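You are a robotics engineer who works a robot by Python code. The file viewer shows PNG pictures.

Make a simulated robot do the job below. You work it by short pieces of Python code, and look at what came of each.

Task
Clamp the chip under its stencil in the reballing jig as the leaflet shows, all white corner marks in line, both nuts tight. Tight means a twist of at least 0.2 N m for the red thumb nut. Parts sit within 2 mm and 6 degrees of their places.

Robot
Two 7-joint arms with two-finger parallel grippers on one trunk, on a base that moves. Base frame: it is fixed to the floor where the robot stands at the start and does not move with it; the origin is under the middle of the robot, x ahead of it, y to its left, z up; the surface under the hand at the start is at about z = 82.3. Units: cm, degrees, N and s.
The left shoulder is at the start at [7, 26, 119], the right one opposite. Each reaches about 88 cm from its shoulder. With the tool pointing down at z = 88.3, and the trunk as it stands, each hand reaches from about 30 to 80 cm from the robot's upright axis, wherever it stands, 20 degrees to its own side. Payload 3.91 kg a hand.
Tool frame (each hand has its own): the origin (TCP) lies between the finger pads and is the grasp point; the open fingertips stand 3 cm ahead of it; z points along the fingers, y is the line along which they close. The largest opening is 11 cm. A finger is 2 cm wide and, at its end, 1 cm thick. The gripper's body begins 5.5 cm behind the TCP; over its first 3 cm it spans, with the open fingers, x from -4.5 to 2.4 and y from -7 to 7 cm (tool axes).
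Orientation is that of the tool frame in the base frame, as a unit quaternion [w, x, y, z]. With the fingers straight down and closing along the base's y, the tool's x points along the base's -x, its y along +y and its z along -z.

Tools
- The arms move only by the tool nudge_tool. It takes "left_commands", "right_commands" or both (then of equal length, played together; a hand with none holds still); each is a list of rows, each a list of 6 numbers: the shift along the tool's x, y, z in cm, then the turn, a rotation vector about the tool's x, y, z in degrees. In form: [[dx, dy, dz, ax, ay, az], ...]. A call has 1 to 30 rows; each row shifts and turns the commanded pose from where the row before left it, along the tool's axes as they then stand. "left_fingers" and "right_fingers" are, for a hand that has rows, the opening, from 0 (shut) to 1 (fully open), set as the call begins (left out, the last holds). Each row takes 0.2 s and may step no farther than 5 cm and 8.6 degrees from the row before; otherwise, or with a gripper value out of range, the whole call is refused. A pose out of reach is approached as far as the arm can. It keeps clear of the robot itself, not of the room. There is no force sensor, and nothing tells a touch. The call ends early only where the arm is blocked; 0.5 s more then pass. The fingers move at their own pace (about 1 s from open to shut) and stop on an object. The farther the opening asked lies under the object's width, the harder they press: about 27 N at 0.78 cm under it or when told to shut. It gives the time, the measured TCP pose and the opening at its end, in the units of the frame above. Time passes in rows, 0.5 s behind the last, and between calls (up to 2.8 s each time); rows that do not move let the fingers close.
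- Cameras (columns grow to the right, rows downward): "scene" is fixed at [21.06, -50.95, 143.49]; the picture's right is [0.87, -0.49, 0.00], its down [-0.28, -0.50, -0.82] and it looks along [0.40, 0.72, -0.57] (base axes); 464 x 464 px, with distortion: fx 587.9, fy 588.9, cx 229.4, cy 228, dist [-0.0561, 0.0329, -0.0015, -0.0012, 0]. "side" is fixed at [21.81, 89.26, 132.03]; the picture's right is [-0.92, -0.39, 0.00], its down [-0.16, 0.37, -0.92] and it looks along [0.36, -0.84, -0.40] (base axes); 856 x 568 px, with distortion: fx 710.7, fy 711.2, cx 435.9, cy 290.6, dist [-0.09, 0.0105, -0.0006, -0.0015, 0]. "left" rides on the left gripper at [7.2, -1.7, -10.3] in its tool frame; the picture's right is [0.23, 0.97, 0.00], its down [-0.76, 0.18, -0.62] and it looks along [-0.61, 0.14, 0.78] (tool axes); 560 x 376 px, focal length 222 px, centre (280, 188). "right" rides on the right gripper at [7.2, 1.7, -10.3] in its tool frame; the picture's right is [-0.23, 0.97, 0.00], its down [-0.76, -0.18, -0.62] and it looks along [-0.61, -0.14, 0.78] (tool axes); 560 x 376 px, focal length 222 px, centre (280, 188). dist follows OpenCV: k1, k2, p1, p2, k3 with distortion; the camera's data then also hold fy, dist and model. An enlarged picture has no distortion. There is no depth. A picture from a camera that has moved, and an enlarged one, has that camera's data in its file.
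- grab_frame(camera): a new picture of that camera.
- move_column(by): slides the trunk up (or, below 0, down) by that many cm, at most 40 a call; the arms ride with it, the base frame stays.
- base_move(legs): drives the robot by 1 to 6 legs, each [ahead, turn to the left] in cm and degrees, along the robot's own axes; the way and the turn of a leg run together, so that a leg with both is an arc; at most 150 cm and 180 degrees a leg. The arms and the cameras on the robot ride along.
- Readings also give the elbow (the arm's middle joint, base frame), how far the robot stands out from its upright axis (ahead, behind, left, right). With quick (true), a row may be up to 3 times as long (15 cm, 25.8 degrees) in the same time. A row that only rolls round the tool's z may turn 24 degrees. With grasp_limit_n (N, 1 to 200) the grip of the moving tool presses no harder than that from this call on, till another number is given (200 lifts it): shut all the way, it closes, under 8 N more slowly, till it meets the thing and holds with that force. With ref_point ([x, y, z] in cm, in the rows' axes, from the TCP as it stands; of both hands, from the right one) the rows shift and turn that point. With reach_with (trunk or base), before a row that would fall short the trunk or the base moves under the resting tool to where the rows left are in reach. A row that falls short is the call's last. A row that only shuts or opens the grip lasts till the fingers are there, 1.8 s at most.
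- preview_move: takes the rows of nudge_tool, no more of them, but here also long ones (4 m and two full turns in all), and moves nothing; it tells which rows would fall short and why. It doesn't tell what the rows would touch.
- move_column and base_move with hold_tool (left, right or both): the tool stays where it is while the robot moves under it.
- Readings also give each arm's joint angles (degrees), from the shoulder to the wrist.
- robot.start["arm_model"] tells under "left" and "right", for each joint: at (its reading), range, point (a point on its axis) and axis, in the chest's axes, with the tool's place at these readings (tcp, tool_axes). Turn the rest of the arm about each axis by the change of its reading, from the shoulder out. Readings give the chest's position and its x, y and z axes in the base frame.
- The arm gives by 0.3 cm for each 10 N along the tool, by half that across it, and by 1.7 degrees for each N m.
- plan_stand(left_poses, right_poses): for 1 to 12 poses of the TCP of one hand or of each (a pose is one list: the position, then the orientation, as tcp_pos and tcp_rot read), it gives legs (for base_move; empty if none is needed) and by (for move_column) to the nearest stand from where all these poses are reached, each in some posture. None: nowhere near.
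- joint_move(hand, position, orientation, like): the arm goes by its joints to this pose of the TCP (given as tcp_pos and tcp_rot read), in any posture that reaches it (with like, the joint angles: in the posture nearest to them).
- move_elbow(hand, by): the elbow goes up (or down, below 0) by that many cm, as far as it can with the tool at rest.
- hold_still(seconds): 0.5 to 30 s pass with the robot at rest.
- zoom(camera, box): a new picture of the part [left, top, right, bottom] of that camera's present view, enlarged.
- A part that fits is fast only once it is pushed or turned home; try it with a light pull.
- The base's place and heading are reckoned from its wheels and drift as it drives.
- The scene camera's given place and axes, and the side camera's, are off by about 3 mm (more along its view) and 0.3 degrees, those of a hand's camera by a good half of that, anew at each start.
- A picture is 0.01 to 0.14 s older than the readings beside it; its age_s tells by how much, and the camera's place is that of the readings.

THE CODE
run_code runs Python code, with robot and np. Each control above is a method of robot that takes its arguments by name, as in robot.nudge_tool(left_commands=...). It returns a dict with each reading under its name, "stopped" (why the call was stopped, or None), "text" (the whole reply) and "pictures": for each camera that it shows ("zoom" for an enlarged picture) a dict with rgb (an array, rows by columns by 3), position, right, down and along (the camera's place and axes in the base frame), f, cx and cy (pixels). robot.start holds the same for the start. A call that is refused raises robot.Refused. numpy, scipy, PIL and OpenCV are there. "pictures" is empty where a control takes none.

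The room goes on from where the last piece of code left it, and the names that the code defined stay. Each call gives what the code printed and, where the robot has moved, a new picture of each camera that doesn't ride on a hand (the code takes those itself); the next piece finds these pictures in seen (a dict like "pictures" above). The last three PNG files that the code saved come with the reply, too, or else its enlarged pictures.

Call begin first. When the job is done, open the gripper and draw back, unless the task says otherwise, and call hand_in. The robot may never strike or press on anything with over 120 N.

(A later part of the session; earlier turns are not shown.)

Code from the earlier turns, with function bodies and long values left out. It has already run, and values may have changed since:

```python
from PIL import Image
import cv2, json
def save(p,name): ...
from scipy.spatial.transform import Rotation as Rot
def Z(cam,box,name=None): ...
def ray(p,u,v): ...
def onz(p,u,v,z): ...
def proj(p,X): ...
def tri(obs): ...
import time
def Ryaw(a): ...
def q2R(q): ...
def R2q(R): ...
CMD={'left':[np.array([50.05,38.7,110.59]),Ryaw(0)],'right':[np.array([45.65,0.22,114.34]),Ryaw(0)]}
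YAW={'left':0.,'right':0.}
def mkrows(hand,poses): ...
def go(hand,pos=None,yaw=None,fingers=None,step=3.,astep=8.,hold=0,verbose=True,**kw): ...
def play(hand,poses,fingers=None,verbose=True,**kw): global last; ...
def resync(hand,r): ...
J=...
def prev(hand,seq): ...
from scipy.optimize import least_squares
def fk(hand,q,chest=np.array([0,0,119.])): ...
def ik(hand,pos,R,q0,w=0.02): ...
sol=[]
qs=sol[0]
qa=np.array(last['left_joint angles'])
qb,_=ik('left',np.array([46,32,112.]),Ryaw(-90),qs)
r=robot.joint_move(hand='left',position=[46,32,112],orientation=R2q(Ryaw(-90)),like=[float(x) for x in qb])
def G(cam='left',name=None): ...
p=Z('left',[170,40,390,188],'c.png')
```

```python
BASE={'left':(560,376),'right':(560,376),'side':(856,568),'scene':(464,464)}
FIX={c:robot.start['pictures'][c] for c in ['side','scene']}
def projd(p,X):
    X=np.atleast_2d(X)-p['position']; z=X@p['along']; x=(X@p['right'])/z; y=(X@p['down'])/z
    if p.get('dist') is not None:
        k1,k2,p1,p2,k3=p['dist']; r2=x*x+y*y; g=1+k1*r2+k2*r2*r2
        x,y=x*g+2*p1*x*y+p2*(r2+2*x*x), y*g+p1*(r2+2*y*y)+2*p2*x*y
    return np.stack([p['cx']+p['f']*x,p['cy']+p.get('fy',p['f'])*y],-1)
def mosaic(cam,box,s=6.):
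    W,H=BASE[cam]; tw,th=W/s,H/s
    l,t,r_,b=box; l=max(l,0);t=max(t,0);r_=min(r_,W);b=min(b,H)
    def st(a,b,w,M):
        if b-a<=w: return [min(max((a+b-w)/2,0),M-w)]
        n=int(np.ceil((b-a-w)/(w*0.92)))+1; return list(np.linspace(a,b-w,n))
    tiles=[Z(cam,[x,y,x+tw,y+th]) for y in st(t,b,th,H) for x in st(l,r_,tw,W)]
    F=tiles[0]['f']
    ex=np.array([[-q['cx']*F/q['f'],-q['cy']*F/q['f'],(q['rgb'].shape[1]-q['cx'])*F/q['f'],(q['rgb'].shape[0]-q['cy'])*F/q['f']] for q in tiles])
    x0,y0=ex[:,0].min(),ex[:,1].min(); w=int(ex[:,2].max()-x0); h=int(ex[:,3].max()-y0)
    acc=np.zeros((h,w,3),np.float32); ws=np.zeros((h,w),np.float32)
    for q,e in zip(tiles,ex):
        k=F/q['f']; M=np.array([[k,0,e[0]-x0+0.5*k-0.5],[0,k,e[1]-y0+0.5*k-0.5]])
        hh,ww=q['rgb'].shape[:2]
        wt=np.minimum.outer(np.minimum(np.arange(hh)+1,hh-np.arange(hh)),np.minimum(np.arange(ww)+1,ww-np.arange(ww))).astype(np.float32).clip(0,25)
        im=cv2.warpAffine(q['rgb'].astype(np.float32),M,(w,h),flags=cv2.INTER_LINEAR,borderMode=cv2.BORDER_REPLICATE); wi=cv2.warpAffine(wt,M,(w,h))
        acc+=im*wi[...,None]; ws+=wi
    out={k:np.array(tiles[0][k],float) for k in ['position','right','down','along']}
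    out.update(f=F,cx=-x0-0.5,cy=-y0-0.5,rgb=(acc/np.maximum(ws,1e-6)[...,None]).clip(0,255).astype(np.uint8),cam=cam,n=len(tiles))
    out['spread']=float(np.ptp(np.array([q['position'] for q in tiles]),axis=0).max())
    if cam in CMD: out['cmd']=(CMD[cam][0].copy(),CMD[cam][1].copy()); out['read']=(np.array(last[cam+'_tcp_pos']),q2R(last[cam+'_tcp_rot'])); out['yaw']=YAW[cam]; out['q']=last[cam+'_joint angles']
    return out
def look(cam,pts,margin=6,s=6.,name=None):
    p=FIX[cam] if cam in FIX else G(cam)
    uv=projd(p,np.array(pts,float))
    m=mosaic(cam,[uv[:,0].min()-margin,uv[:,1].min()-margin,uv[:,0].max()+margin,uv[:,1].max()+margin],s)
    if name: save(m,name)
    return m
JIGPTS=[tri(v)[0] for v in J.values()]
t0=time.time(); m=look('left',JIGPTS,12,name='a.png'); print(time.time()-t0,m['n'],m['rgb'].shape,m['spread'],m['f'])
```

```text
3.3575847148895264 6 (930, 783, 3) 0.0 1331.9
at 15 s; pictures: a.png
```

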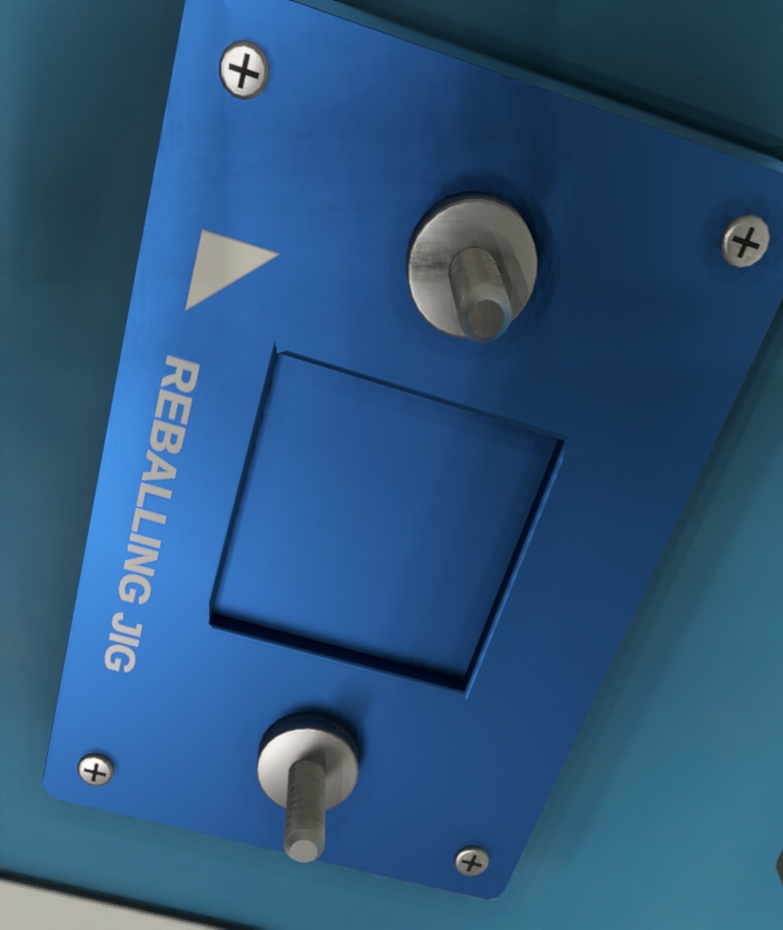

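```python
def rect(p,c,z,half,res=0.01,ang=0.):
    # top view: columns along +x', rows along -y'
    hx,hy=(half,half) if np.isscalar(half) else half
    xs=np.arange(-hx,hx+1e-9,res); ys=-np.arange(-hy,hy+1e-9,res)
    X,Y=np.meshgrid(xs,ys); ca,sa=np.cos(np.radians(ang)),np.sin(np.radians(ang))
    W=np.stack([c[0]+ca*X-sa*Y,c[1]+sa*X+ca*Y,np.full_like(X,z)],-1)
    uv=proj(p,W.reshape(-1,3)).reshape(X.shape+(2,)).astype(np.float32)
    return cv2.remap(p['rgb'],uv[...,0],uv[...,1],cv2.INTER_CUBIC),W
def _tmpl(a,res=0.01):
    xs=np.arange(-0.21,0.2101,res); X,Y=np.meshgrid(xs,xs); c,s=np.cos(a),np.sin(a); U=np.abs(c*X+s*Y);V=np.abs(-s*X+c*Y)
    T=1-(((U<0.17)&(V<0.028))|((V<0.17)&(U<0.028))).astype(np.float32)
    return cv2.GaussianBlur(T,(0,0),1.3),(np.hypot(X,Y)<0.205).astype(np.float32)
TM=[_tmpl(a) for a in np.radians(np.arange(0,90,6))]
def findscrew(p,X,half=0.9):
    im,W=rect(p,X,X[2],half); g=cv2.cvtColor(im,cv2.COLOR_RGB2GRAY).astype(np.float32)
    g=np.log(g+25)
    rs=np.array([np.nan_to_num(cv2.matchTemplate(g,T,cv2.TM_CCOEFF_NORMED,mask=M),posinf=0,neginf=0) for T,M in TM]).clip(-1,1)
    k,i,j=np.unravel_index(rs.argmax(),rs.shape); r=rs[k]; sc=r[i,j]
    if not(0<i<r.shape[0]-1 and 0<j<r.shape[1]-1): return None,0,im
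    di=0.5*(r[i-1,j]-r[i+1,j])/(r[i-1,j]-2*sc+r[i+1,j]); dj=0.5*(r[i,j-1]-r[i,j+1])/(r[i,j-1]-2*sc+r[i,j+1])
    o=TM[0][0].shape[0]//2
    P=W[i+o,j+o]+np.array([dj*0.01,-di*0.01,0])
    im=im.copy(); cv2.circle(im,(int(j+o),int(i+o)),30,(255,0,0),1)
    return P,float(sc),im
LM={'j1':tri(J['s1'])[0],'j2':tri(J['s2'])[0],'j3':tri(J['s3'])[0],'j4':tri(J['s4'])[0]}
for k,uv in {'l1':(437,503),'l2':(487,435),'l3':(357,401),'l4':(292,456),'r1':(535,366),'r2':(567,327),'r4':(422,338)}.items():
    LM[k]=onz(FIX['side'],*uv,82.55)
LM['r3']=LM['r2']+LM['r4']-LM['r1']
for k in LM: print(k,LM[k])
def shoot(cam,keys,half=0.9,model=None,minsc=0.55):
    base=FIX[cam] if cam in FIX else G(cam); W,H=BASE[cam]; obs={}; ims=[]
    for k in keys:
        u,v=projd(base,LM[k])[0]
        if (LM[k]-base['position'])@base['along']<3 or not(8<u<W-8 and 8<v<H-8): continue
        if cam=='left' and v>195+(u-100)*0.14: continue
        q=mosaic(cam,[u-5,v-5,u+5,v+5])
        P,sc,im=findscrew(q,LM[k],half)
        im=cv2.resize(im,(150,150)); cv2.putText(im,'%s %.2f'%(k,sc),(2,14),0,0.5,(255,255,0),1); ims.append(im)
        if P is not None and sc>minsc:
            uv=proj(q,P)[0]; obs[k]=np.array([(uv[0]-q['cx'])/q['f'],(uv[1]-q['cy'])/q['f']])
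    v={k:np.array(base[k],float) for k in ['position','right','down','along']}; v.update(cam=cam,obs=obs,ims=ims)
    if cam in CMD: v.update(cmd=(CMD[cam][0].copy(),CMD[cam][1].copy()),read=(np.array(last[cam+'_tcp_pos']),q2R(last[cam+'_tcp_rot'])),yaw=YAW[cam],q=last[cam+'_joint angles'])
    return v
def sheet(vs,name):
    n=max(len(v['ims']) for v in vs)
    Image.fromarray(np.vstack([np.hstack(v['ims']+[np.zeros((150,150,3),np.uint8)]*(n-len(v['ims']))) for v in vs])).save(name)
VS=[shoot(c,list(LM)) for c in ['left','side','scene']]
sheet(VS,'a.png')
```

```text
j1 [46.072 18.055 84.162]
j2 [45.448  8.06  84.208]
j3 [51.841  7.662 84.194]
j4 [52.478 17.658 84.16 ]
l1 [44.428 35.995 82.55 ]
l2 [43.685 22.606 82.55 ]
l3 [61.465 22.128 82.55 ]
l4 [62.663 35.225 82.55 ]
r1 [42.968  4.499 82.55 ]
r2 [41.711 -9.175 82.55 ]
r4 [60.937  2.973 82.55 ]
r3 [ 59.679 -10.701  82.55 ]
at 15 s; pictures: a.png
```

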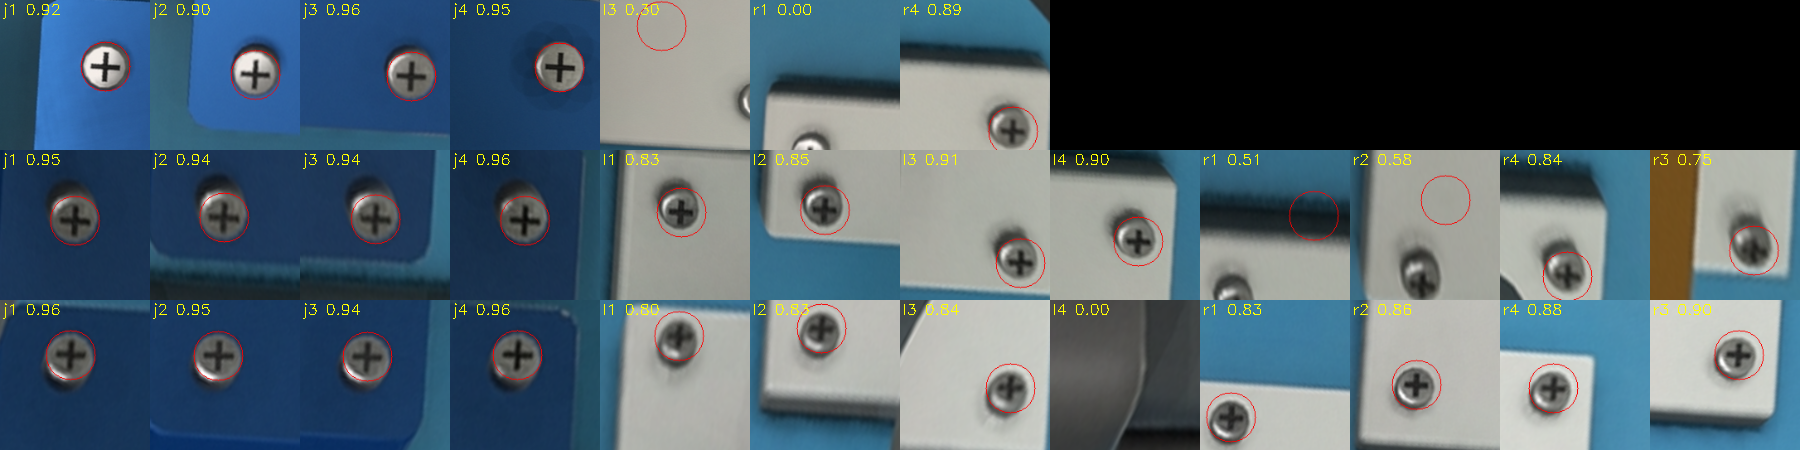

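```python
LM['r1']+=[-0.4,-0.7,0]; LM['r2']+=[0,-0.4,0]; LM['l3']+=[0.5,-0.3,0]; LM['r4']+=[0.3,-0.4,0]; LM['r3']+=[0.3,0,0]
VS=[]
def cal(pos,yaw):
    go('left',pos,yaw,hold=3); v=shoot('left',list(LM),half=1.2,minsc=0.72); VS.append(v); return v
t0=time.time()
cal([49,13,92],-90); cal([49,13,92],-180); cal([49,13,92],-270); cal([51,13,100],-270); cal([50,13,100],-180); cal([50,13,100],-40)
sheet(VS,'a.png'); print(time.time()-t0)
```

```text
left cmd [49. 13. 92.] yaw -90.0 err [-0.12  0.01  0.02] rot [ 0.    -0.162 -0.162] gap 11.0 q [110.3, 14.2, -123.5, 108.4, -57.4, 10.2, 91.2] t 15.9
left cmd [49. 13. 92.] yaw -180.0 err [-0.05 -0.17 -0.11] rot [ 0.115  0.    -0.229] gap 11.0 q [111.6, 13.0, -125.9, 108.1, -54.9, 11.3, 1.6] t 19.0
left cmd [49. 13. 92.] yaw -270.0 err [-0.06 -0.16 -0.13] rot [ 0.162 -0.162 -0.162] gap 11.0 q [112.6, 12.2, -127.6, 108.4, -53.1, 11.4, -87.7] t 22.1
left cmd [ 51.  13. 100.] yaw -270.0 err [0.05 0.09 0.02] rot [ 0.162 -0.162 -0.162] gap 11.0 q [121.5, 12.9, -125.3, 105.0, -56.2, 22.8, -90.8] t 23.4
left cmd [ 50.  13. 100.] yaw -180.0 err [ 0.08 -0.04 -0.06] rot [-0.115  0.229  0.115] gap 11.0 q [116.4, 16.2, -116.0, 106.2, -65.6, 19.6, -1.5] t 26.5
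left cmd [ 50.  13. 100.] yaw -40.0 err [ 0.   -0.01 -0.05] rot [ 0.108 -0.039  0.122] gap 11.0 q [113.8, 17.2, -111.7, 106.1, -70.2, 17.9, 137.7] t 30.8
39.05523705482483
at 31 s; pictures: scene, side, a.png
```

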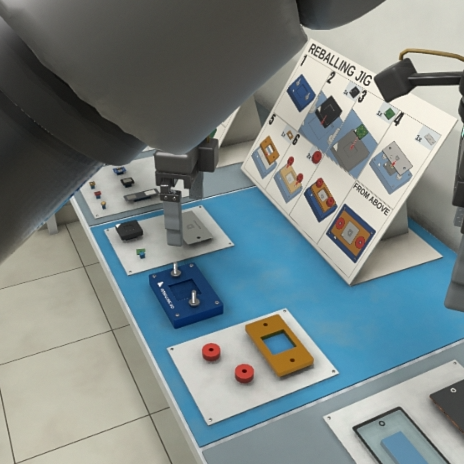

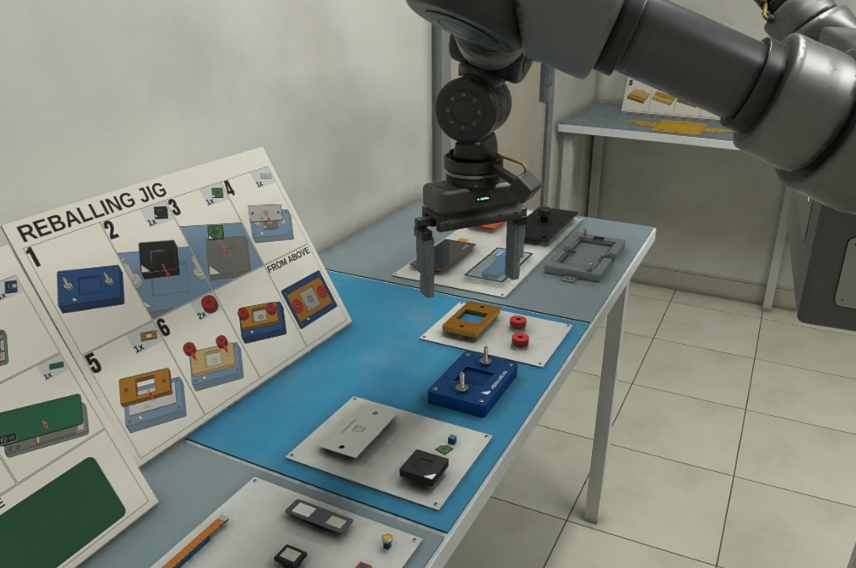

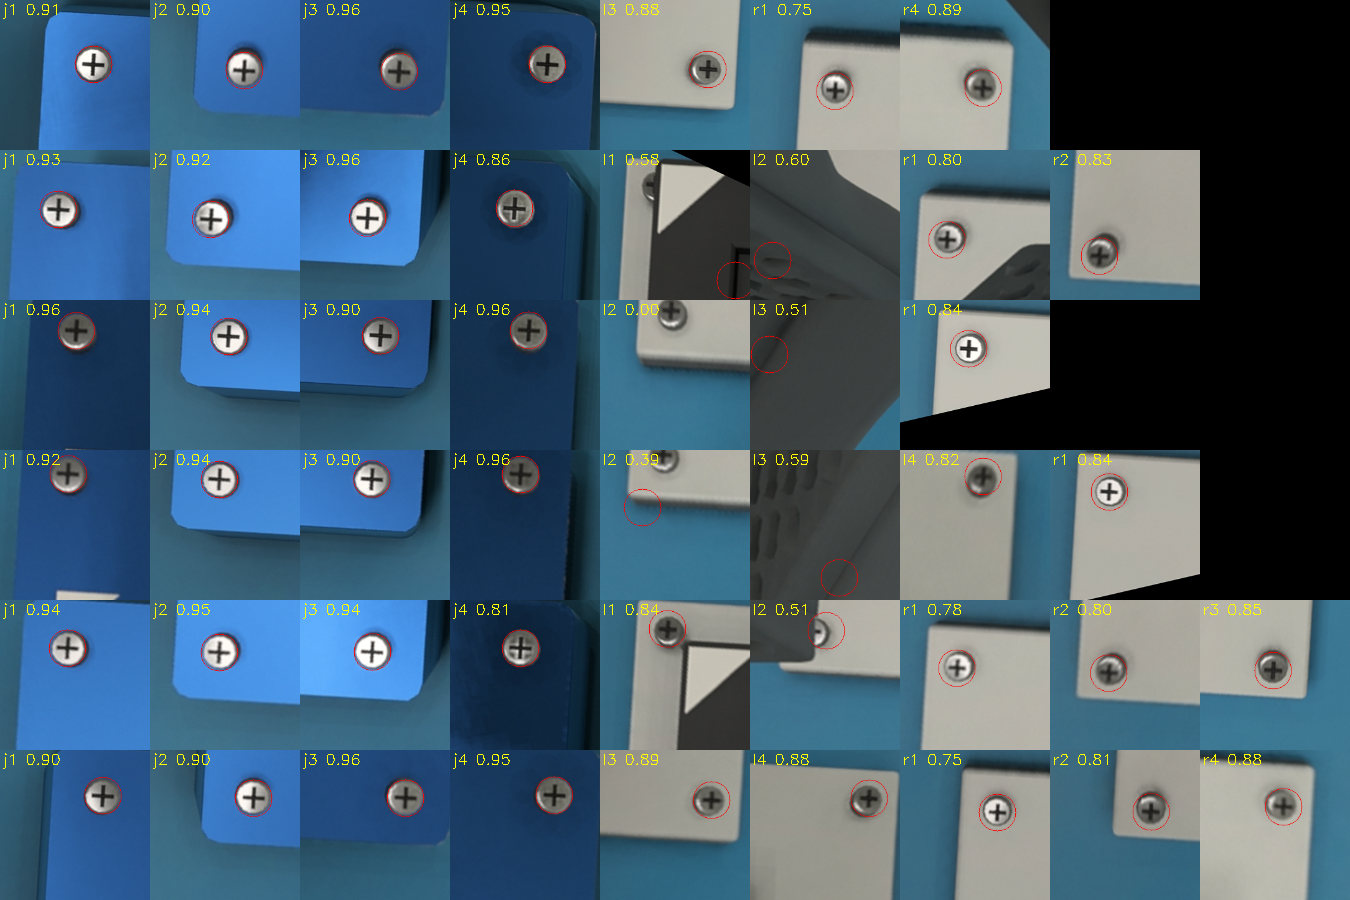

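```python
LM['l2']+=[-0.1,0.6,0]; LM['l1']+=[0,0.4,0]
HOLD=[[45.3,30.4,84.2],[49.7,30.4,84.2],[49.7,34.9,84.2],[45.3,34.9,84.2]]
CHIP=[[45.8,24,82.4],[48.8,24,82.4],[48.8,28.6,82.4],[45.8,28.6,82.4]]
STEN=[[54.5,23.5,83.2],[61,23.5,83.2],[61,34.5,83.2],[54.5,34.5,83.2]]
RT=[[43,-8,83.2],[59,-8,83.2],[59,4,83.2],[43,4,83.2]]
MS=[]
def calm(pos,yaw,regs):
    v=cal(pos,yaw); v['mos']={k:look('left',pts,6) for k,pts in regs.items()}
calm([51,29,99],-90,{})
calm([47.5,29,91],-90,{'hc':HOLD+CHIP})
calm([57,29,91],-90,{'st':STEN})
calm([55,29,91],-270,{'st':STEN})
calm([47.5,29,91],-270,{'hc':HOLD+CHIP})
calm([51,29,100],-270,{})
sheet(VS[6:],'a.png'); save(VS[7]['mos']['hc'],'b.png'); save(VS[8]['mos']['st'],'c.png')
```

```text
left cmd [51. 29. 99.] yaw -90.0 err [ 0.11 -0.18  0.03] rot [-0.081 -0.081  0.162] gap 11.0 q [118.9, 35.6, -124.4, 107.9, -67.2, 17.0, 68.8] t 32.9
left cmd [47.5 29.  91. ] yaw -90.0 err [-0.06 -0.13 -0.15] rot [0.    0.    0.162] gap 11.0 q [110.0, 38.1, -125.2, 115.0, -63.2, 5.0, 73.5] t 34.3
left cmd [57. 29. 91.] yaw -90.0 err [ 0.16  0.09 -0.06] rot [0.    0.    0.162] gap 11.0 q [106.6, 30.1, -126.0, 90.3, -62.5, 14.1, 59.3] t 35.9
left cmd [55. 29. 91.] yaw -270.0 err [-0.1   0.12  0.04] rot [ 0.162 -0.162  0.324] gap 11.0 q [106.8, 32.6, -124.3, 96.1, -63.8, 11.2, -118.0] t 41.2
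left cmd [47.5 29.  91. ] yaw -270.0 err [0.17 0.   0.05] rot [ 0.162 -0.162  0.324] gap 11.0 q [108.1, 38.9, -122.6, 114.7, -65.3, 4.0, -107.2] t 42.5
left cmd [ 51.  29. 100.] yaw -270.0 err [ 0.06 -0.02  0.  ] rot [ 0.081 -0.081  0.324] gap 11.0 q [118.5, 36.7, -120.3, 108.2, -71.3, 17.3, -111.4] t 44.0
at 44 s; pictures: scene, side, a.png, b.png, c.png
```

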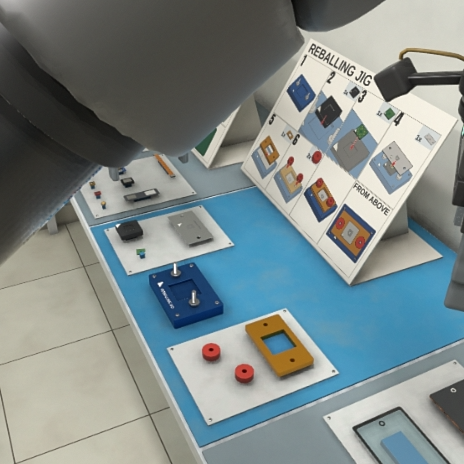

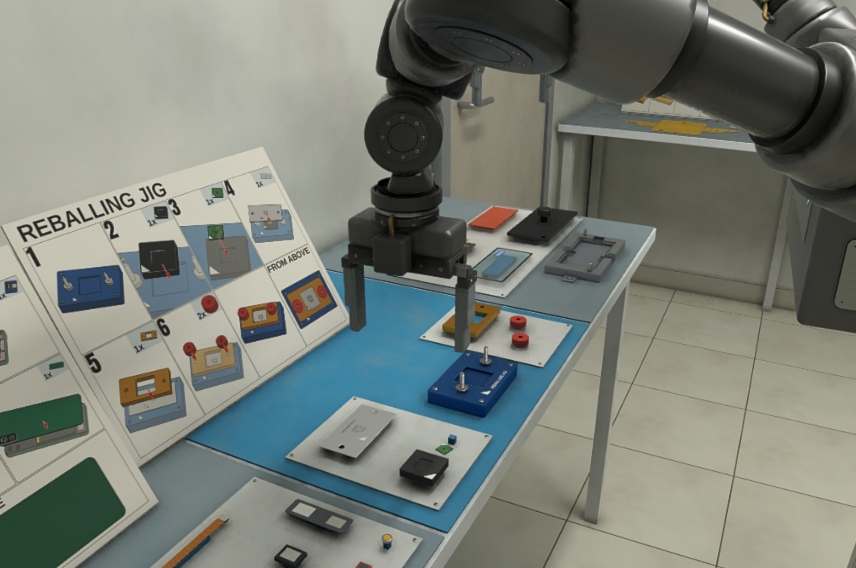

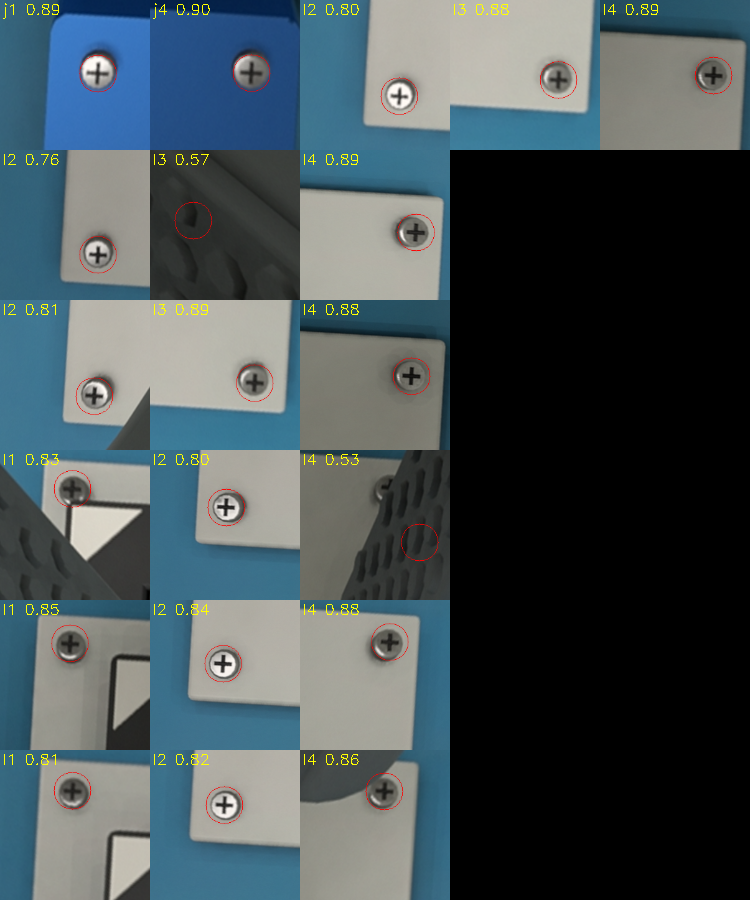

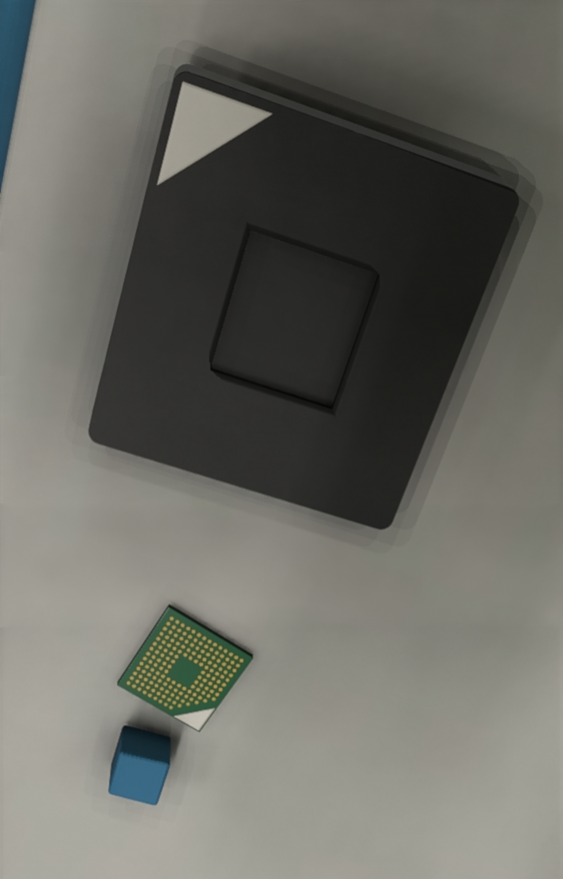

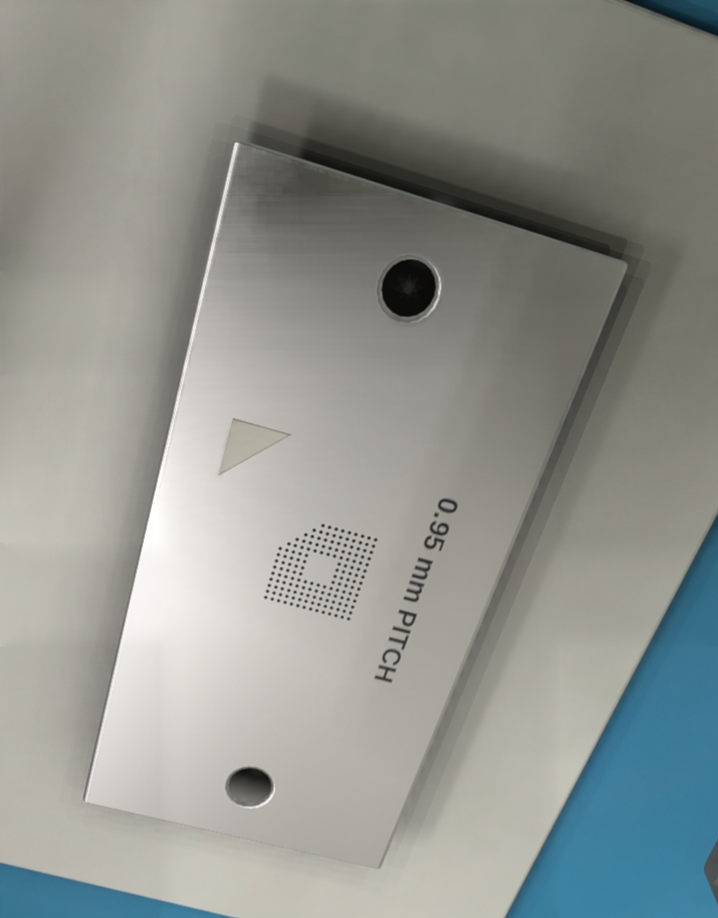

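```python
go('left',[50,13,100],-270)
calm([50,-1,97],-270,{'rt':RT})
calm([50,-1,97],-180,{})
calm([50,-2,94],-90,{'rt':RT})
go('left',[50,13,100],-90)
calm([50,16,104],-90,{})
VF=[shoot(c,list(LM),half=1.2,minsc=0.72) for c in ['side','scene']]
sheet(VS[12:]+VF,'a.png'); save(VS[14]['mos']['rt'],'b.png')
```

```text
left cmd [ 50.  13. 100.] yaw -270.0 err [ 0.12 -0.04 -0.13] rot [ 0.324 -0.162  0.162] gap 11.0 q [114.1, 17.0, -112.0, 106.1, -69.9, 17.9, -92.0] t 45.7
left cmd [50. -1. 97.] yaw -270.0 err [-0.2  -0.02  0.2 ] rot [ 0.243 -0.081  0.162] gap 11.0 q [109.4, -3.3, -110.4, 89.9, -68.7, 19.3, -86.4] t 47.7
left cmd [50. -1. 97.] yaw -180.0 err [ 0.12 -0.14  0.12] rot [-0.     0.229  0.229] gap 11.0 q [107.8, -2.7, -108.0, 89.0, -71.3, 18.2, 2.0] t 50.9
left cmd [50. -2. 94.] yaw -90.0 err [-0.05 -0.01 -0.06] rot [0.243 0.081 0.324] gap 11.0 q [105.2, -4.9, -110.4, 87.1, -69.0, 16.3, 92.5] t 53.9
left cmd [ 50.  13. 100.] yaw -90.0 err [0.11 0.09 0.13] rot [0.    0.    0.162] gap 11.0 q [115.3, 16.9, -113.5, 106.0, -68.2, 19.0, 87.9] t 55.6
left cmd [ 50.  16. 104.] yaw -90.0 err [ 0.04  0.06 -0.03] rot [-0.     0.162  0.162] gap 11.0 q [120.5, 21.1, -113.6, 107.4, -70.2, 23.6, 84.6] t 56.9
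at 57 s; pictures: scene, side, a.png, b.png
```

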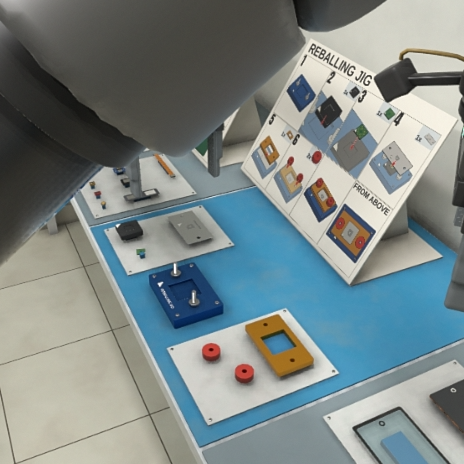

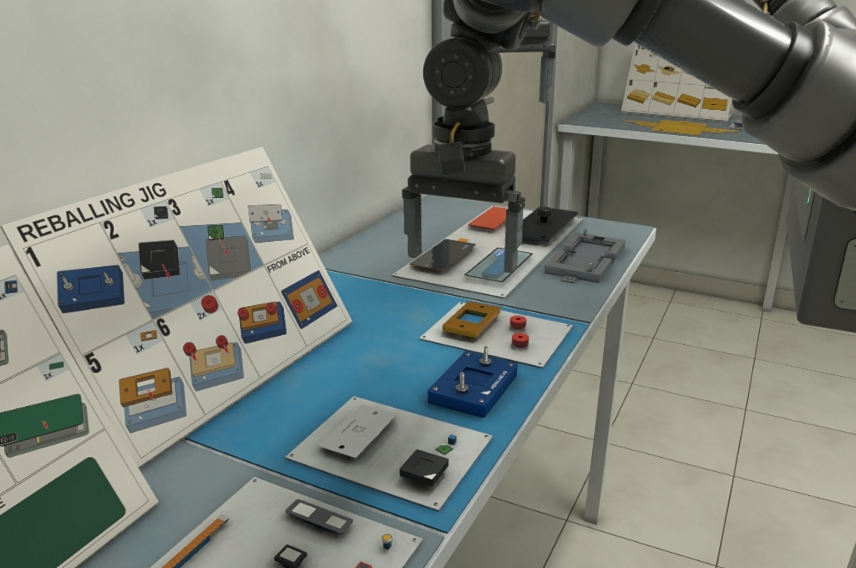

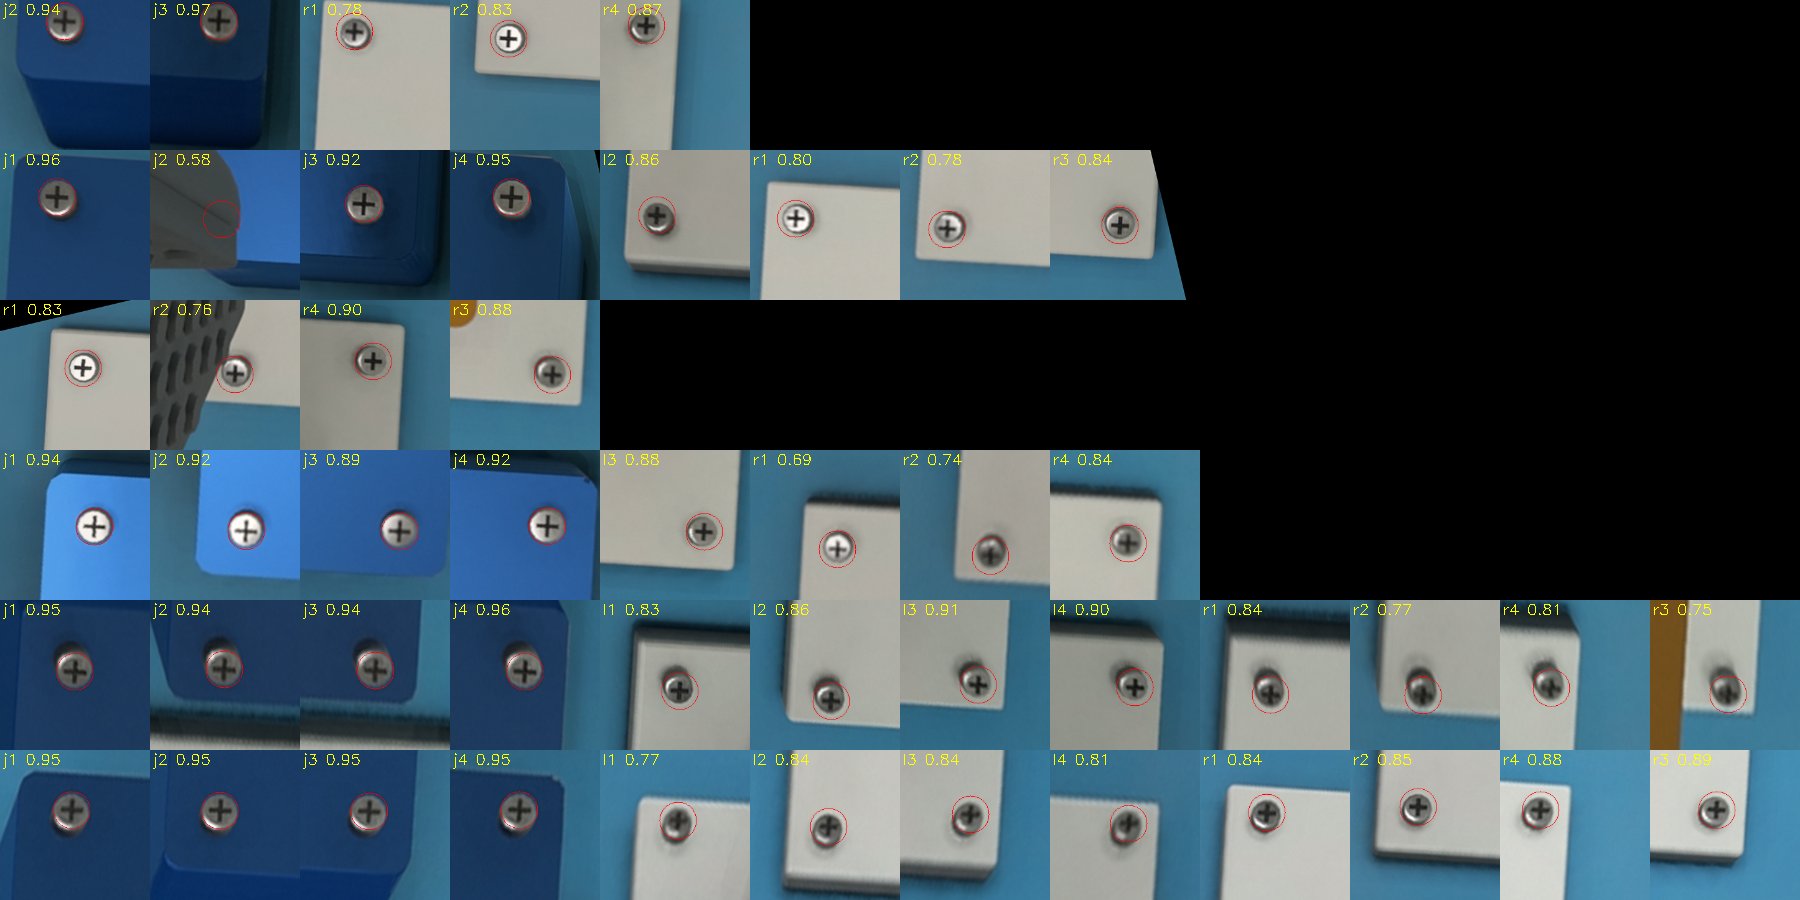

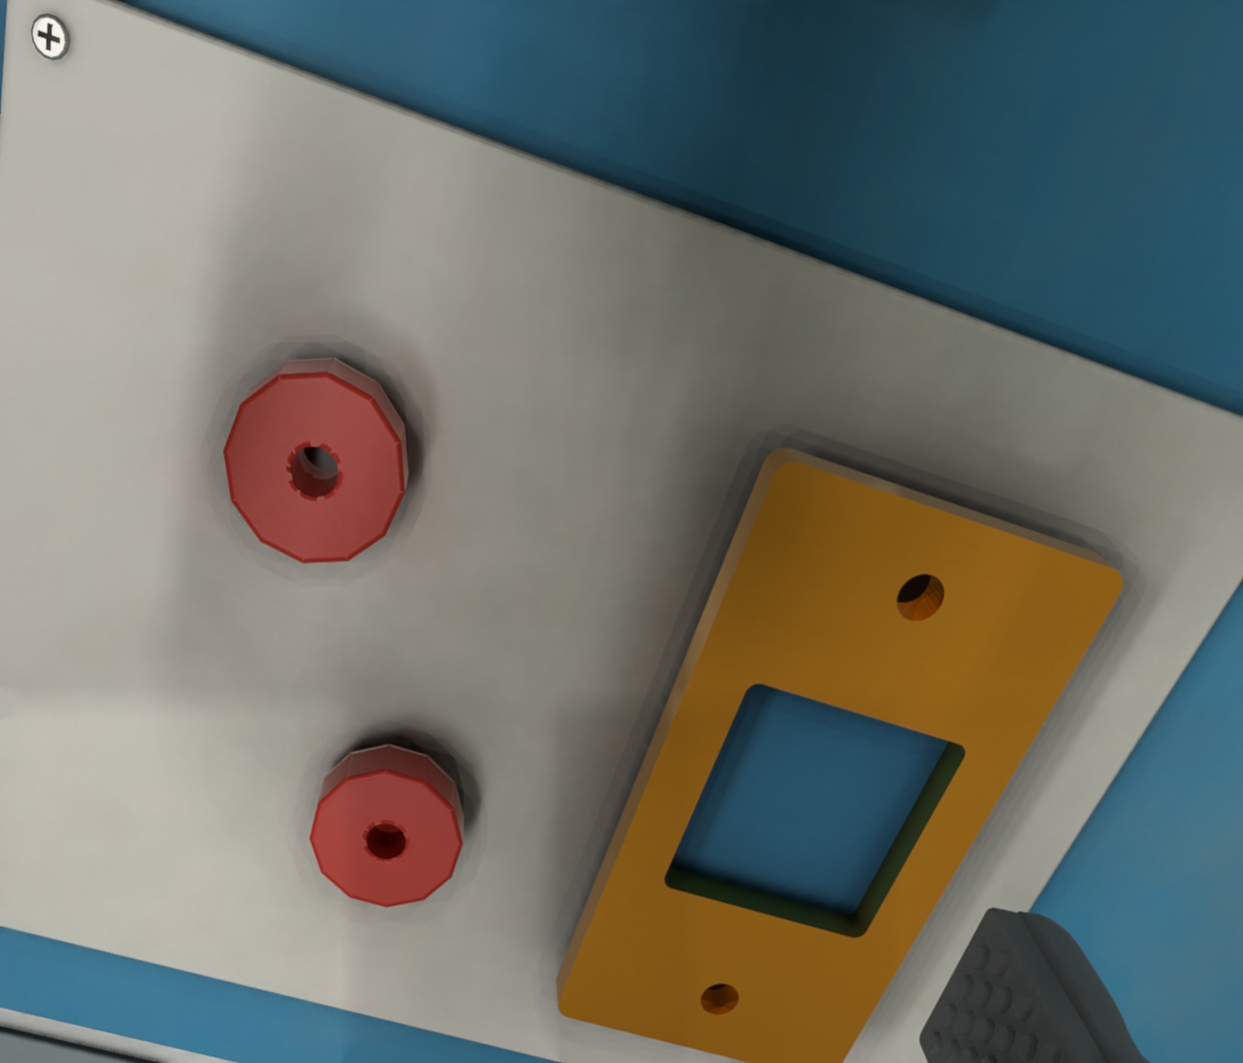

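```python
def camR(v): 
    M=np.stack([v['right'],v['down'],v['along']],1); U,_,Vt=np.linalg.svd(M); return U@Vt
HE0R=Rot.from_matrix([v['read'][1].T@camR(v) for v in VS]).mean().as_matrix()
HE0p=np.mean([v['cmd'][1].T@(v['position']-v['cmd'][0]) for v in VS],0)
print(HE0p,HE0R.T)
keys=list(LM)
def rv(w): return Rot.from_rotvec(np.radians(w)).as_matrix()
def unpack(x):
    L=x[:36].reshape(12,3); he=x[36:42]; fx=x[42:54].reshape(2,6); fs=x[54]; dv=x[55:].reshape(-1,6); return L,he,fx,fs,dv
def resid(x,sp=0.04,sr=0.15,detail=False):
    L,he,fx,fs,dv=unpack(x); out=[]; det=[]
    for v,d in zip(VS,dv):
        Rt=rv(d[3:])@v['cmd'][1]; pt=v['cmd'][0]+d[:3]
        Rc=Rt@HE0R@rv(he[3:]); pc=pt+Rt@(HE0p+he[:3]); e=[]
        for k,o in v['obs'].items():
            Xc=Rc.T@(L[keys.index(k)]-pc); e.append((Xc[:2]/Xc[2]*(1+fs)-o)*1332)
        out+=list(np.ravel(e)/0.7); det.append(np.array(e)); out+=list(d[:3]/sp)+list(d[3:]/sr)
    for v,d in zip(VF,fx):
        Rc=rv(d[3:])@camR(v); pc=v['position']+d[:3]; e=[]
        for k,o in v['obs'].items():
            Xc=Rc.T@(L[keys.index(k)]-pc); e.append((Xc[:2]/Xc[2]-o)*FIX[v['cam']]['f']*6)
        out+=list(np.ravel(e)/0.7); det.append(np.array(e)); out+=list(d[:3]/0.4)+list(d[3:]/0.3)
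    out+=list(he[:3]/0.2)+list(he[3:]/0.25)+[fs/0.003]
    for g in 'jlr':
        zz=np.array([L[i,2] for i,k in enumerate(keys) if k[0]==g]); out+=list((zz-zz.mean())/0.005)
    return det if detail else np.array(out)
x0=np.r_[np.ravel([LM[k] for k in keys]),np.zeros(19+6*len(VS))]
S=least_squares(resid,x0,loss='soft_l1',f_scale=2.)
L,he,fx,fs,dv=unpack(S.x)
for k,l in zip(keys,L): print(k,l)
print('he',he,HE0p+he[:3],'fs',fs); print(fx)
det=resid(S.x,detail=True)
for v,d,e in zip(VS,dv,det): print(v['cmd'][0],v['yaw'],d,'read',v['read'][0]-v['cmd'][0],'n',len(e),'rms %.2f'%np.sqrt((e**2).mean()))
print([np.sqrt((e**2).mean()) for e in det[-2:]])
```

```text
[  7.301  -1.706 -10.341] [[ 0.227  0.974  0.   ]
 [-0.762  0.178 -0.623]
 [-0.607  0.141  0.782]]
j1 [46.289 18.335 84.381]
j2 [45.704  8.377 84.381]
j3 [52.077  8.003 84.38 ]
j4 [52.66  17.961 84.382]
l1 [44.648 36.337 82.852]
l2 [43.862 23.091 82.851]
l3 [62.089 22.    82.852]
l4 [62.864 35.253 82.85 ]
r1 [42.745  3.951 82.853]
r2 [41.968 -9.291 82.853]
r4 [60.967  2.881 82.852]
r3 [ 60.19  -10.371  82.854]
he [ 0.156 -0.097  0.067  0.085 -0.016 -0.228] [  7.457  -1.803 -10.275] fs -0.00047137702105714906
[[ 0.07  -0.297 -0.003  0.064 -0.068  0.183]
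 [ 0.466  0.036  0.156 -0.034 -0.102  0.23 ]]
[49. 13. 92.] -90.0 [-0.162  0.082  0.021  0.161 -0.099 -0.202] read [-0.12  0.01  0.02] n 7 rms 0.16
[49. 13. 92.] -180.0 [-0.06  -0.058 -0.022  0.039  0.026 -0.268] read [-0.05 -0.17 -0.11] n 6 rms 0.12
[49. 13. 92.] -270.0 [-0.03  -0.039 -0.039  0.059 -0.001 -0.257] read [-0.06 -0.16 -0.13] n 5 rms 0.19
[ 51.  13. 100.] -270.0 [ 0.031 -0.001  0.047  0.061 -0.106 -0.163] read [0.05 0.09 0.02] n 6 rms 0.14
[ 50.  13. 100.] -180.0 [ 0.007 -0.009 -0.053 -0.077  0.031  0.053] read [ 0.08 -0.04 -0.06] n 8 rms 0.12
[ 50.  13. 100.] -40.0 [-0.037 -0.001 -0.085  0.214  0.135  0.021] read [ 0.   -0.01 -0.05] n 9 rms 0.14
[51. 29. 99.] -90.0 [ 0.104 -0.097 -0.064 -0.108 -0.107  0.041] read [ 0.11 -0.18  0.03] n 5 rms 0.33
[47.5 29.  91. ] -90.0 [-0.018 -0.08  -0.007 -0.198  0.141 -0.073] read [-0.06 -0.13 -0.15] n 2 rms 0.09
[57. 29. 91.] -90.0 [ 0.038  0.019 -0.019  0.072 -0.084  0.103] read [ 0.16  0.09 -0.06] n 3 rms 0.07
[55. 29. 91.] -270.0 [-0.001  0.062 -0.004  0.143 -0.01  -0.058] read [-0.1   0.12  0.04] n 2 rms 0.13
[47.5 29.  91. ] -270.0 [ 0.074  0.02  -0.004  0.072 -0.177  0.122] read [0.17 0.   0.05] n 3 rms 0.11
[ 51.  29. 100.] -270.0 [-0.021 -0.019  0.048 -0.047 -0.003  0.154] read [ 0.06 -0.02  0.  ] n 3 rms 0.23
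[50. -1. 97.] -270.0 [-0.009  0.007  0.193  0.07  -0.053  0.167] read [-0.2  -0.02  0.2 ] n 5 rms 0.19
[50. -1. 97.] -180.0 [ 0.033  0.029  0.026 -0.031 -0.019  0.105] read [ 0.12 -0.14  0.12] n 7 rms 0.20
[50. -2. 94.] -90.0 [ 0.01  -0.012 -0.021  0.102 -0.013  0.154] read [-0.05 -0.01 -0.06] n 4 rms 0.20
[ 50.  16. 104.] -90.0 [-0.003  0.118  0.094  0.139  0.01   0.051] read [ 0.04  0.06 -0.03] n 7 rms 0.20
[np.float64(0.14181828731575355), np.float64(0.13632929203719538)]
at 57 s; pictures: none, as the robot has not moved
```

```python
for k,l in zip(keys,L): LM[k]=l.copy()
HEp=HE0p+he[:3]; HER=HE0R@rv(he[3:])
CAL={}
for v,d in zip(VF,fx): CAL[v['cam']]=(v['position']+d[:3],rv(d[3:])@camR(v))
def setpose(p,pc,Rc):
    p['position']=pc.copy(); p['right'],p['down'],p['along']=Rc[:,0].copy(),Rc[:,1].copy(),Rc[:,2].copy(); return p
for c in CAL: FIX[c]=setpose(dict(FIX[c]),*CAL[c])
for v,d in zip(VS,dv):
    Rt=rv(d[3:])@v['cmd'][1]; pt=v['cmd'][0]+d[:3]
    for m in v.get('mos',{}).values(): setpose(m,pt+Rt@HEp,Rt@HER)
TOOL=[None,None]
def basecam(cam):
    if cam in FIX: return FIX[cam]
    pt,Rt=TOOL if TOOL[0] is not None else CMD['left']
    return setpose({'f':222.2,'cx':280.,'cy':188.},pt+Rt@HEp,Rt@HER)
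def look(cam,pts,margin=6,s=6.,name=None):
    p=basecam(cam); uv=projd(p,np.array(pts,float))
    m=mosaic(cam,[uv[:,0].min()-margin,uv[:,1].min()-margin,uv[:,0].max()+margin,uv[:,1].max()+margin],s)
    setpose(m,p['position'],camR(p))
    if name: save(m,name)
    return m
def locate(keys_=None,verbose=True,minsc=0.72,sp=0.1,sr=0.12,maxn=7):
    """true tool pose from the screws seen by the left camera"""
    TOOL[0]=None; base=basecam('left'); obs={}; ims=[]
    ks=sorted(keys_ or LM,key=lambda k:np.linalg.norm(LM[k]-base['position']))
    for k in ks:
        if len(obs)>=maxn: break
        u,v=projd(base,LM[k])[0]
        if (LM[k]-base['position'])@base['along']<3 or not(6<u<554 and 6<v<370) or v>195+(u-100)*0.14: continue
        q=look('left',[LM[k]],5); P,sc,im=findscrew(q,LM[k],0.65)
        if P is not None and sc>minsc:
            uv=proj(q,P)[0]; obs[k]=np.array([(uv[0]-q['cx'])/q['f'],(uv[1]-q['cy'])/q['f']])
    p0,R0=CMD['left']
    def f(d):
        Rt=rv(d[3:])@R0; pc=p0+d[:3]+Rt@HEp; Rc=Rt@HER; e=[]
        for k,o in obs.items():
            Xc=Rc.T@(LM[k]-pc); e+=list((Xc[:2]/Xc[2]*(1+fs)-o)*1332/0.35)
        return np.r_[e,d[:3]/sp,d[3:]/sr]
    s=least_squares(f,np.zeros(6),loss='soft_l1',f_scale=2.); d=s.x
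    TOOL[0]=p0+d[:3]; TOOL[1]=rv(d[3:])@R0
    if verbose: print('located',TOOL[0],'off',d,'by',list(obs),'rms %.2f'%(np.sqrt((s.fun[:-6]**2).mean())*0.35 if obs else -1))
    return d
_play=play
def play(*a,**k):
    TOOL[0]=None; return _play(*a,**k)
def tpt(x): return TOOL[0]+TOOL[1]@np.array(x,float)
go('left',[49.2,13.2,91],-90,fingers=0.2,hold=5); locate()
FT=[tpt([x,y,z]) for x in(-1.2,1.2) for y in (-2.6,2.6) for z in (1,3.3)]
F1=look('left',FT,4,name='a.png'); F2=look('side',FT,4,name='b.png'); F3=look('scene',FT,4,name='c.png'); TF=(TOOL[0].copy(),TOOL[1].copy())
```

```text
left cmd [49.2 13.2 91. ] yaw -90.0 err [-0.12  0.05  0.05] rot [ 0.081 -0.243  0.081] gap 2.18 q [105.3, 16.4, -117.3, 106.9, -64.1, 7.4, 88.9] t 58.9
located [49.096 13.237 91.046] off [-0.104  0.037  0.046  0.079 -0.203  0.059] by ['j1', 'j4', 'j2', 'l3', 'r1', 'r4'] rms 0.11
at 59 s; pictures: scene, side, a.png, b.png, c.png
```

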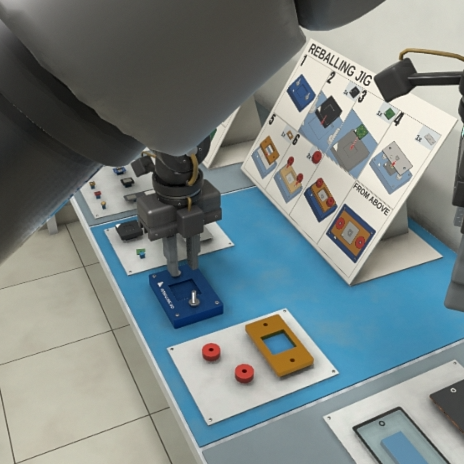

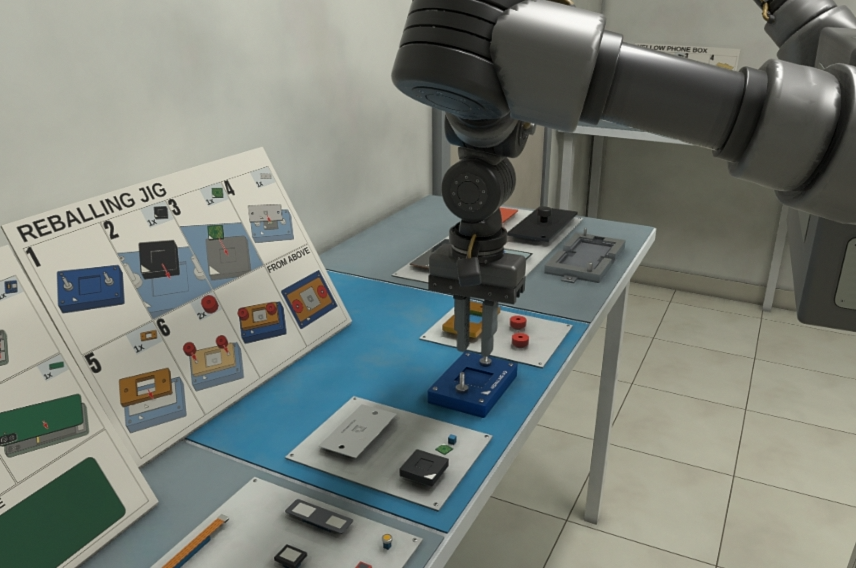

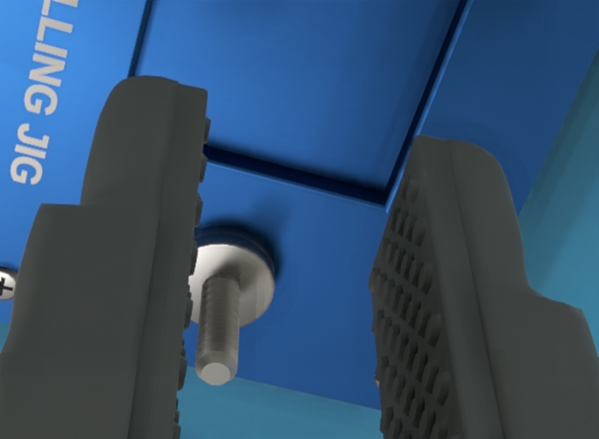

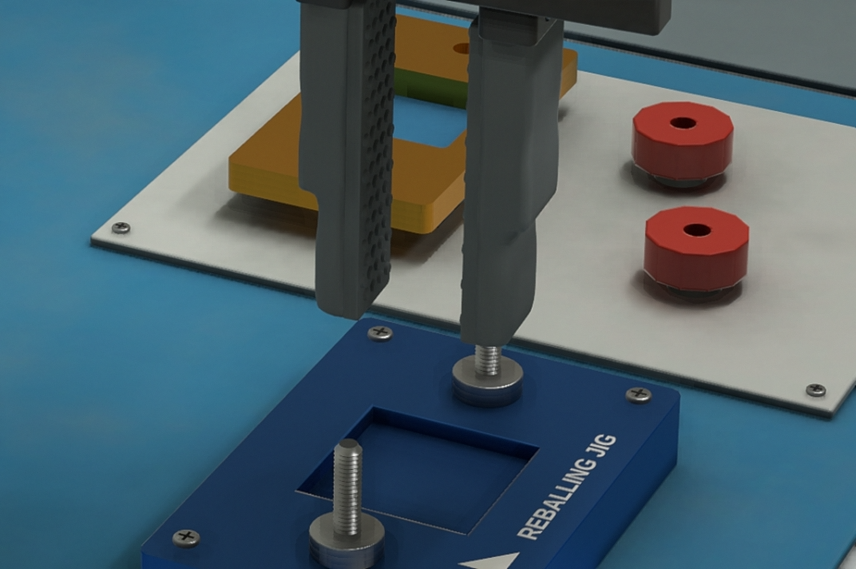

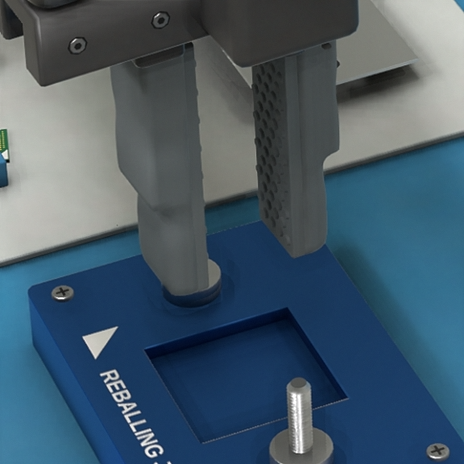

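```python
def draw(p,polys,name=None,scale=1,crop=None,cols=None,gamma=1.0):
    im=p['rgb']
    if gamma!=1: im=(255*(im/255.)**gamma).astype(np.uint8)
    x0=y0=0
    if crop is not None:
        uv=proj(p,np.array(crop,float)); x0,y0=np.maximum(uv.min(0)-15,0).astype(int); x1,y1=(uv.max(0)+15).astype(int); im=im[y0:y1,x0:x1]
    im=cv2.resize(im,None,fx=scale,fy=scale,interpolation=cv2.INTER_CUBIC)
    for i,P in enumerate(polys):
        uv=((proj(p,np.array(P,float))-[x0,y0]+0.5)*scale-0.5)
        cv2.polylines(im,[np.round(uv*16).astype(np.int32)],True,(cols[i] if cols else (255,255,0)),1,cv2.LINE_AA,4)
    if name: Image.fromarray(im).save(name)
    return im
def hcat(ims,name):
    h=max(i.shape[0] for i in ims); Image.fromarray(np.hstack([np.pad(i,((0,h-i.shape[0]),(0,4),(0,0))) for i in ims])).save(name)
for o in [[(F1,416,136),(F2,358,320),(F3,261,218)],[(F1,370,272),(F2,388,283),(F3,294,258)],[(F1,207,91),(F2,461,338)]]:
    X,e=tri(o); print(TF[1].T@(X-TF[0]),e)
def fingers(g,z=3.0): return [[tpt([x,s*y,z]) for x,y in [(-1,g/2),(1,g/2),(1,g/2+1),(-1,g/2+1)]] for s in(-1,1)]
hcat([draw(F,fingers(2.2),scale=2,crop=FT,gamma=0.7) for F in(F1,F2,F3)],'a.png')
```

```text
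[0.938 1.187 2.885] [0.007604020994458787, 0.01381405626895378, 0.016282319106354762]
[-0.92   1.201  2.903] [0.021719091750638842, 0.010372481141796017, 0.03162429604080898]
[ 0.992 -1.174  2.778] [0.009215996548289621, 0.00921599654830444]
at 59 s; pictures: none, as the robot has not moved
```

```python
MH=[VS[7]['mos']['hc'],VS[10]['mos']['hc'],look('side',HOLD+CHIP,4),look('scene',HOLD+CHIP,4)]
hcat([m['rgb'] for m in MH[:2]],'a.png'); hcat([m['rgb'] for m in MH[2:]],'b.png')
```

```text
at 59 s; pictures: a.png, b.png
```

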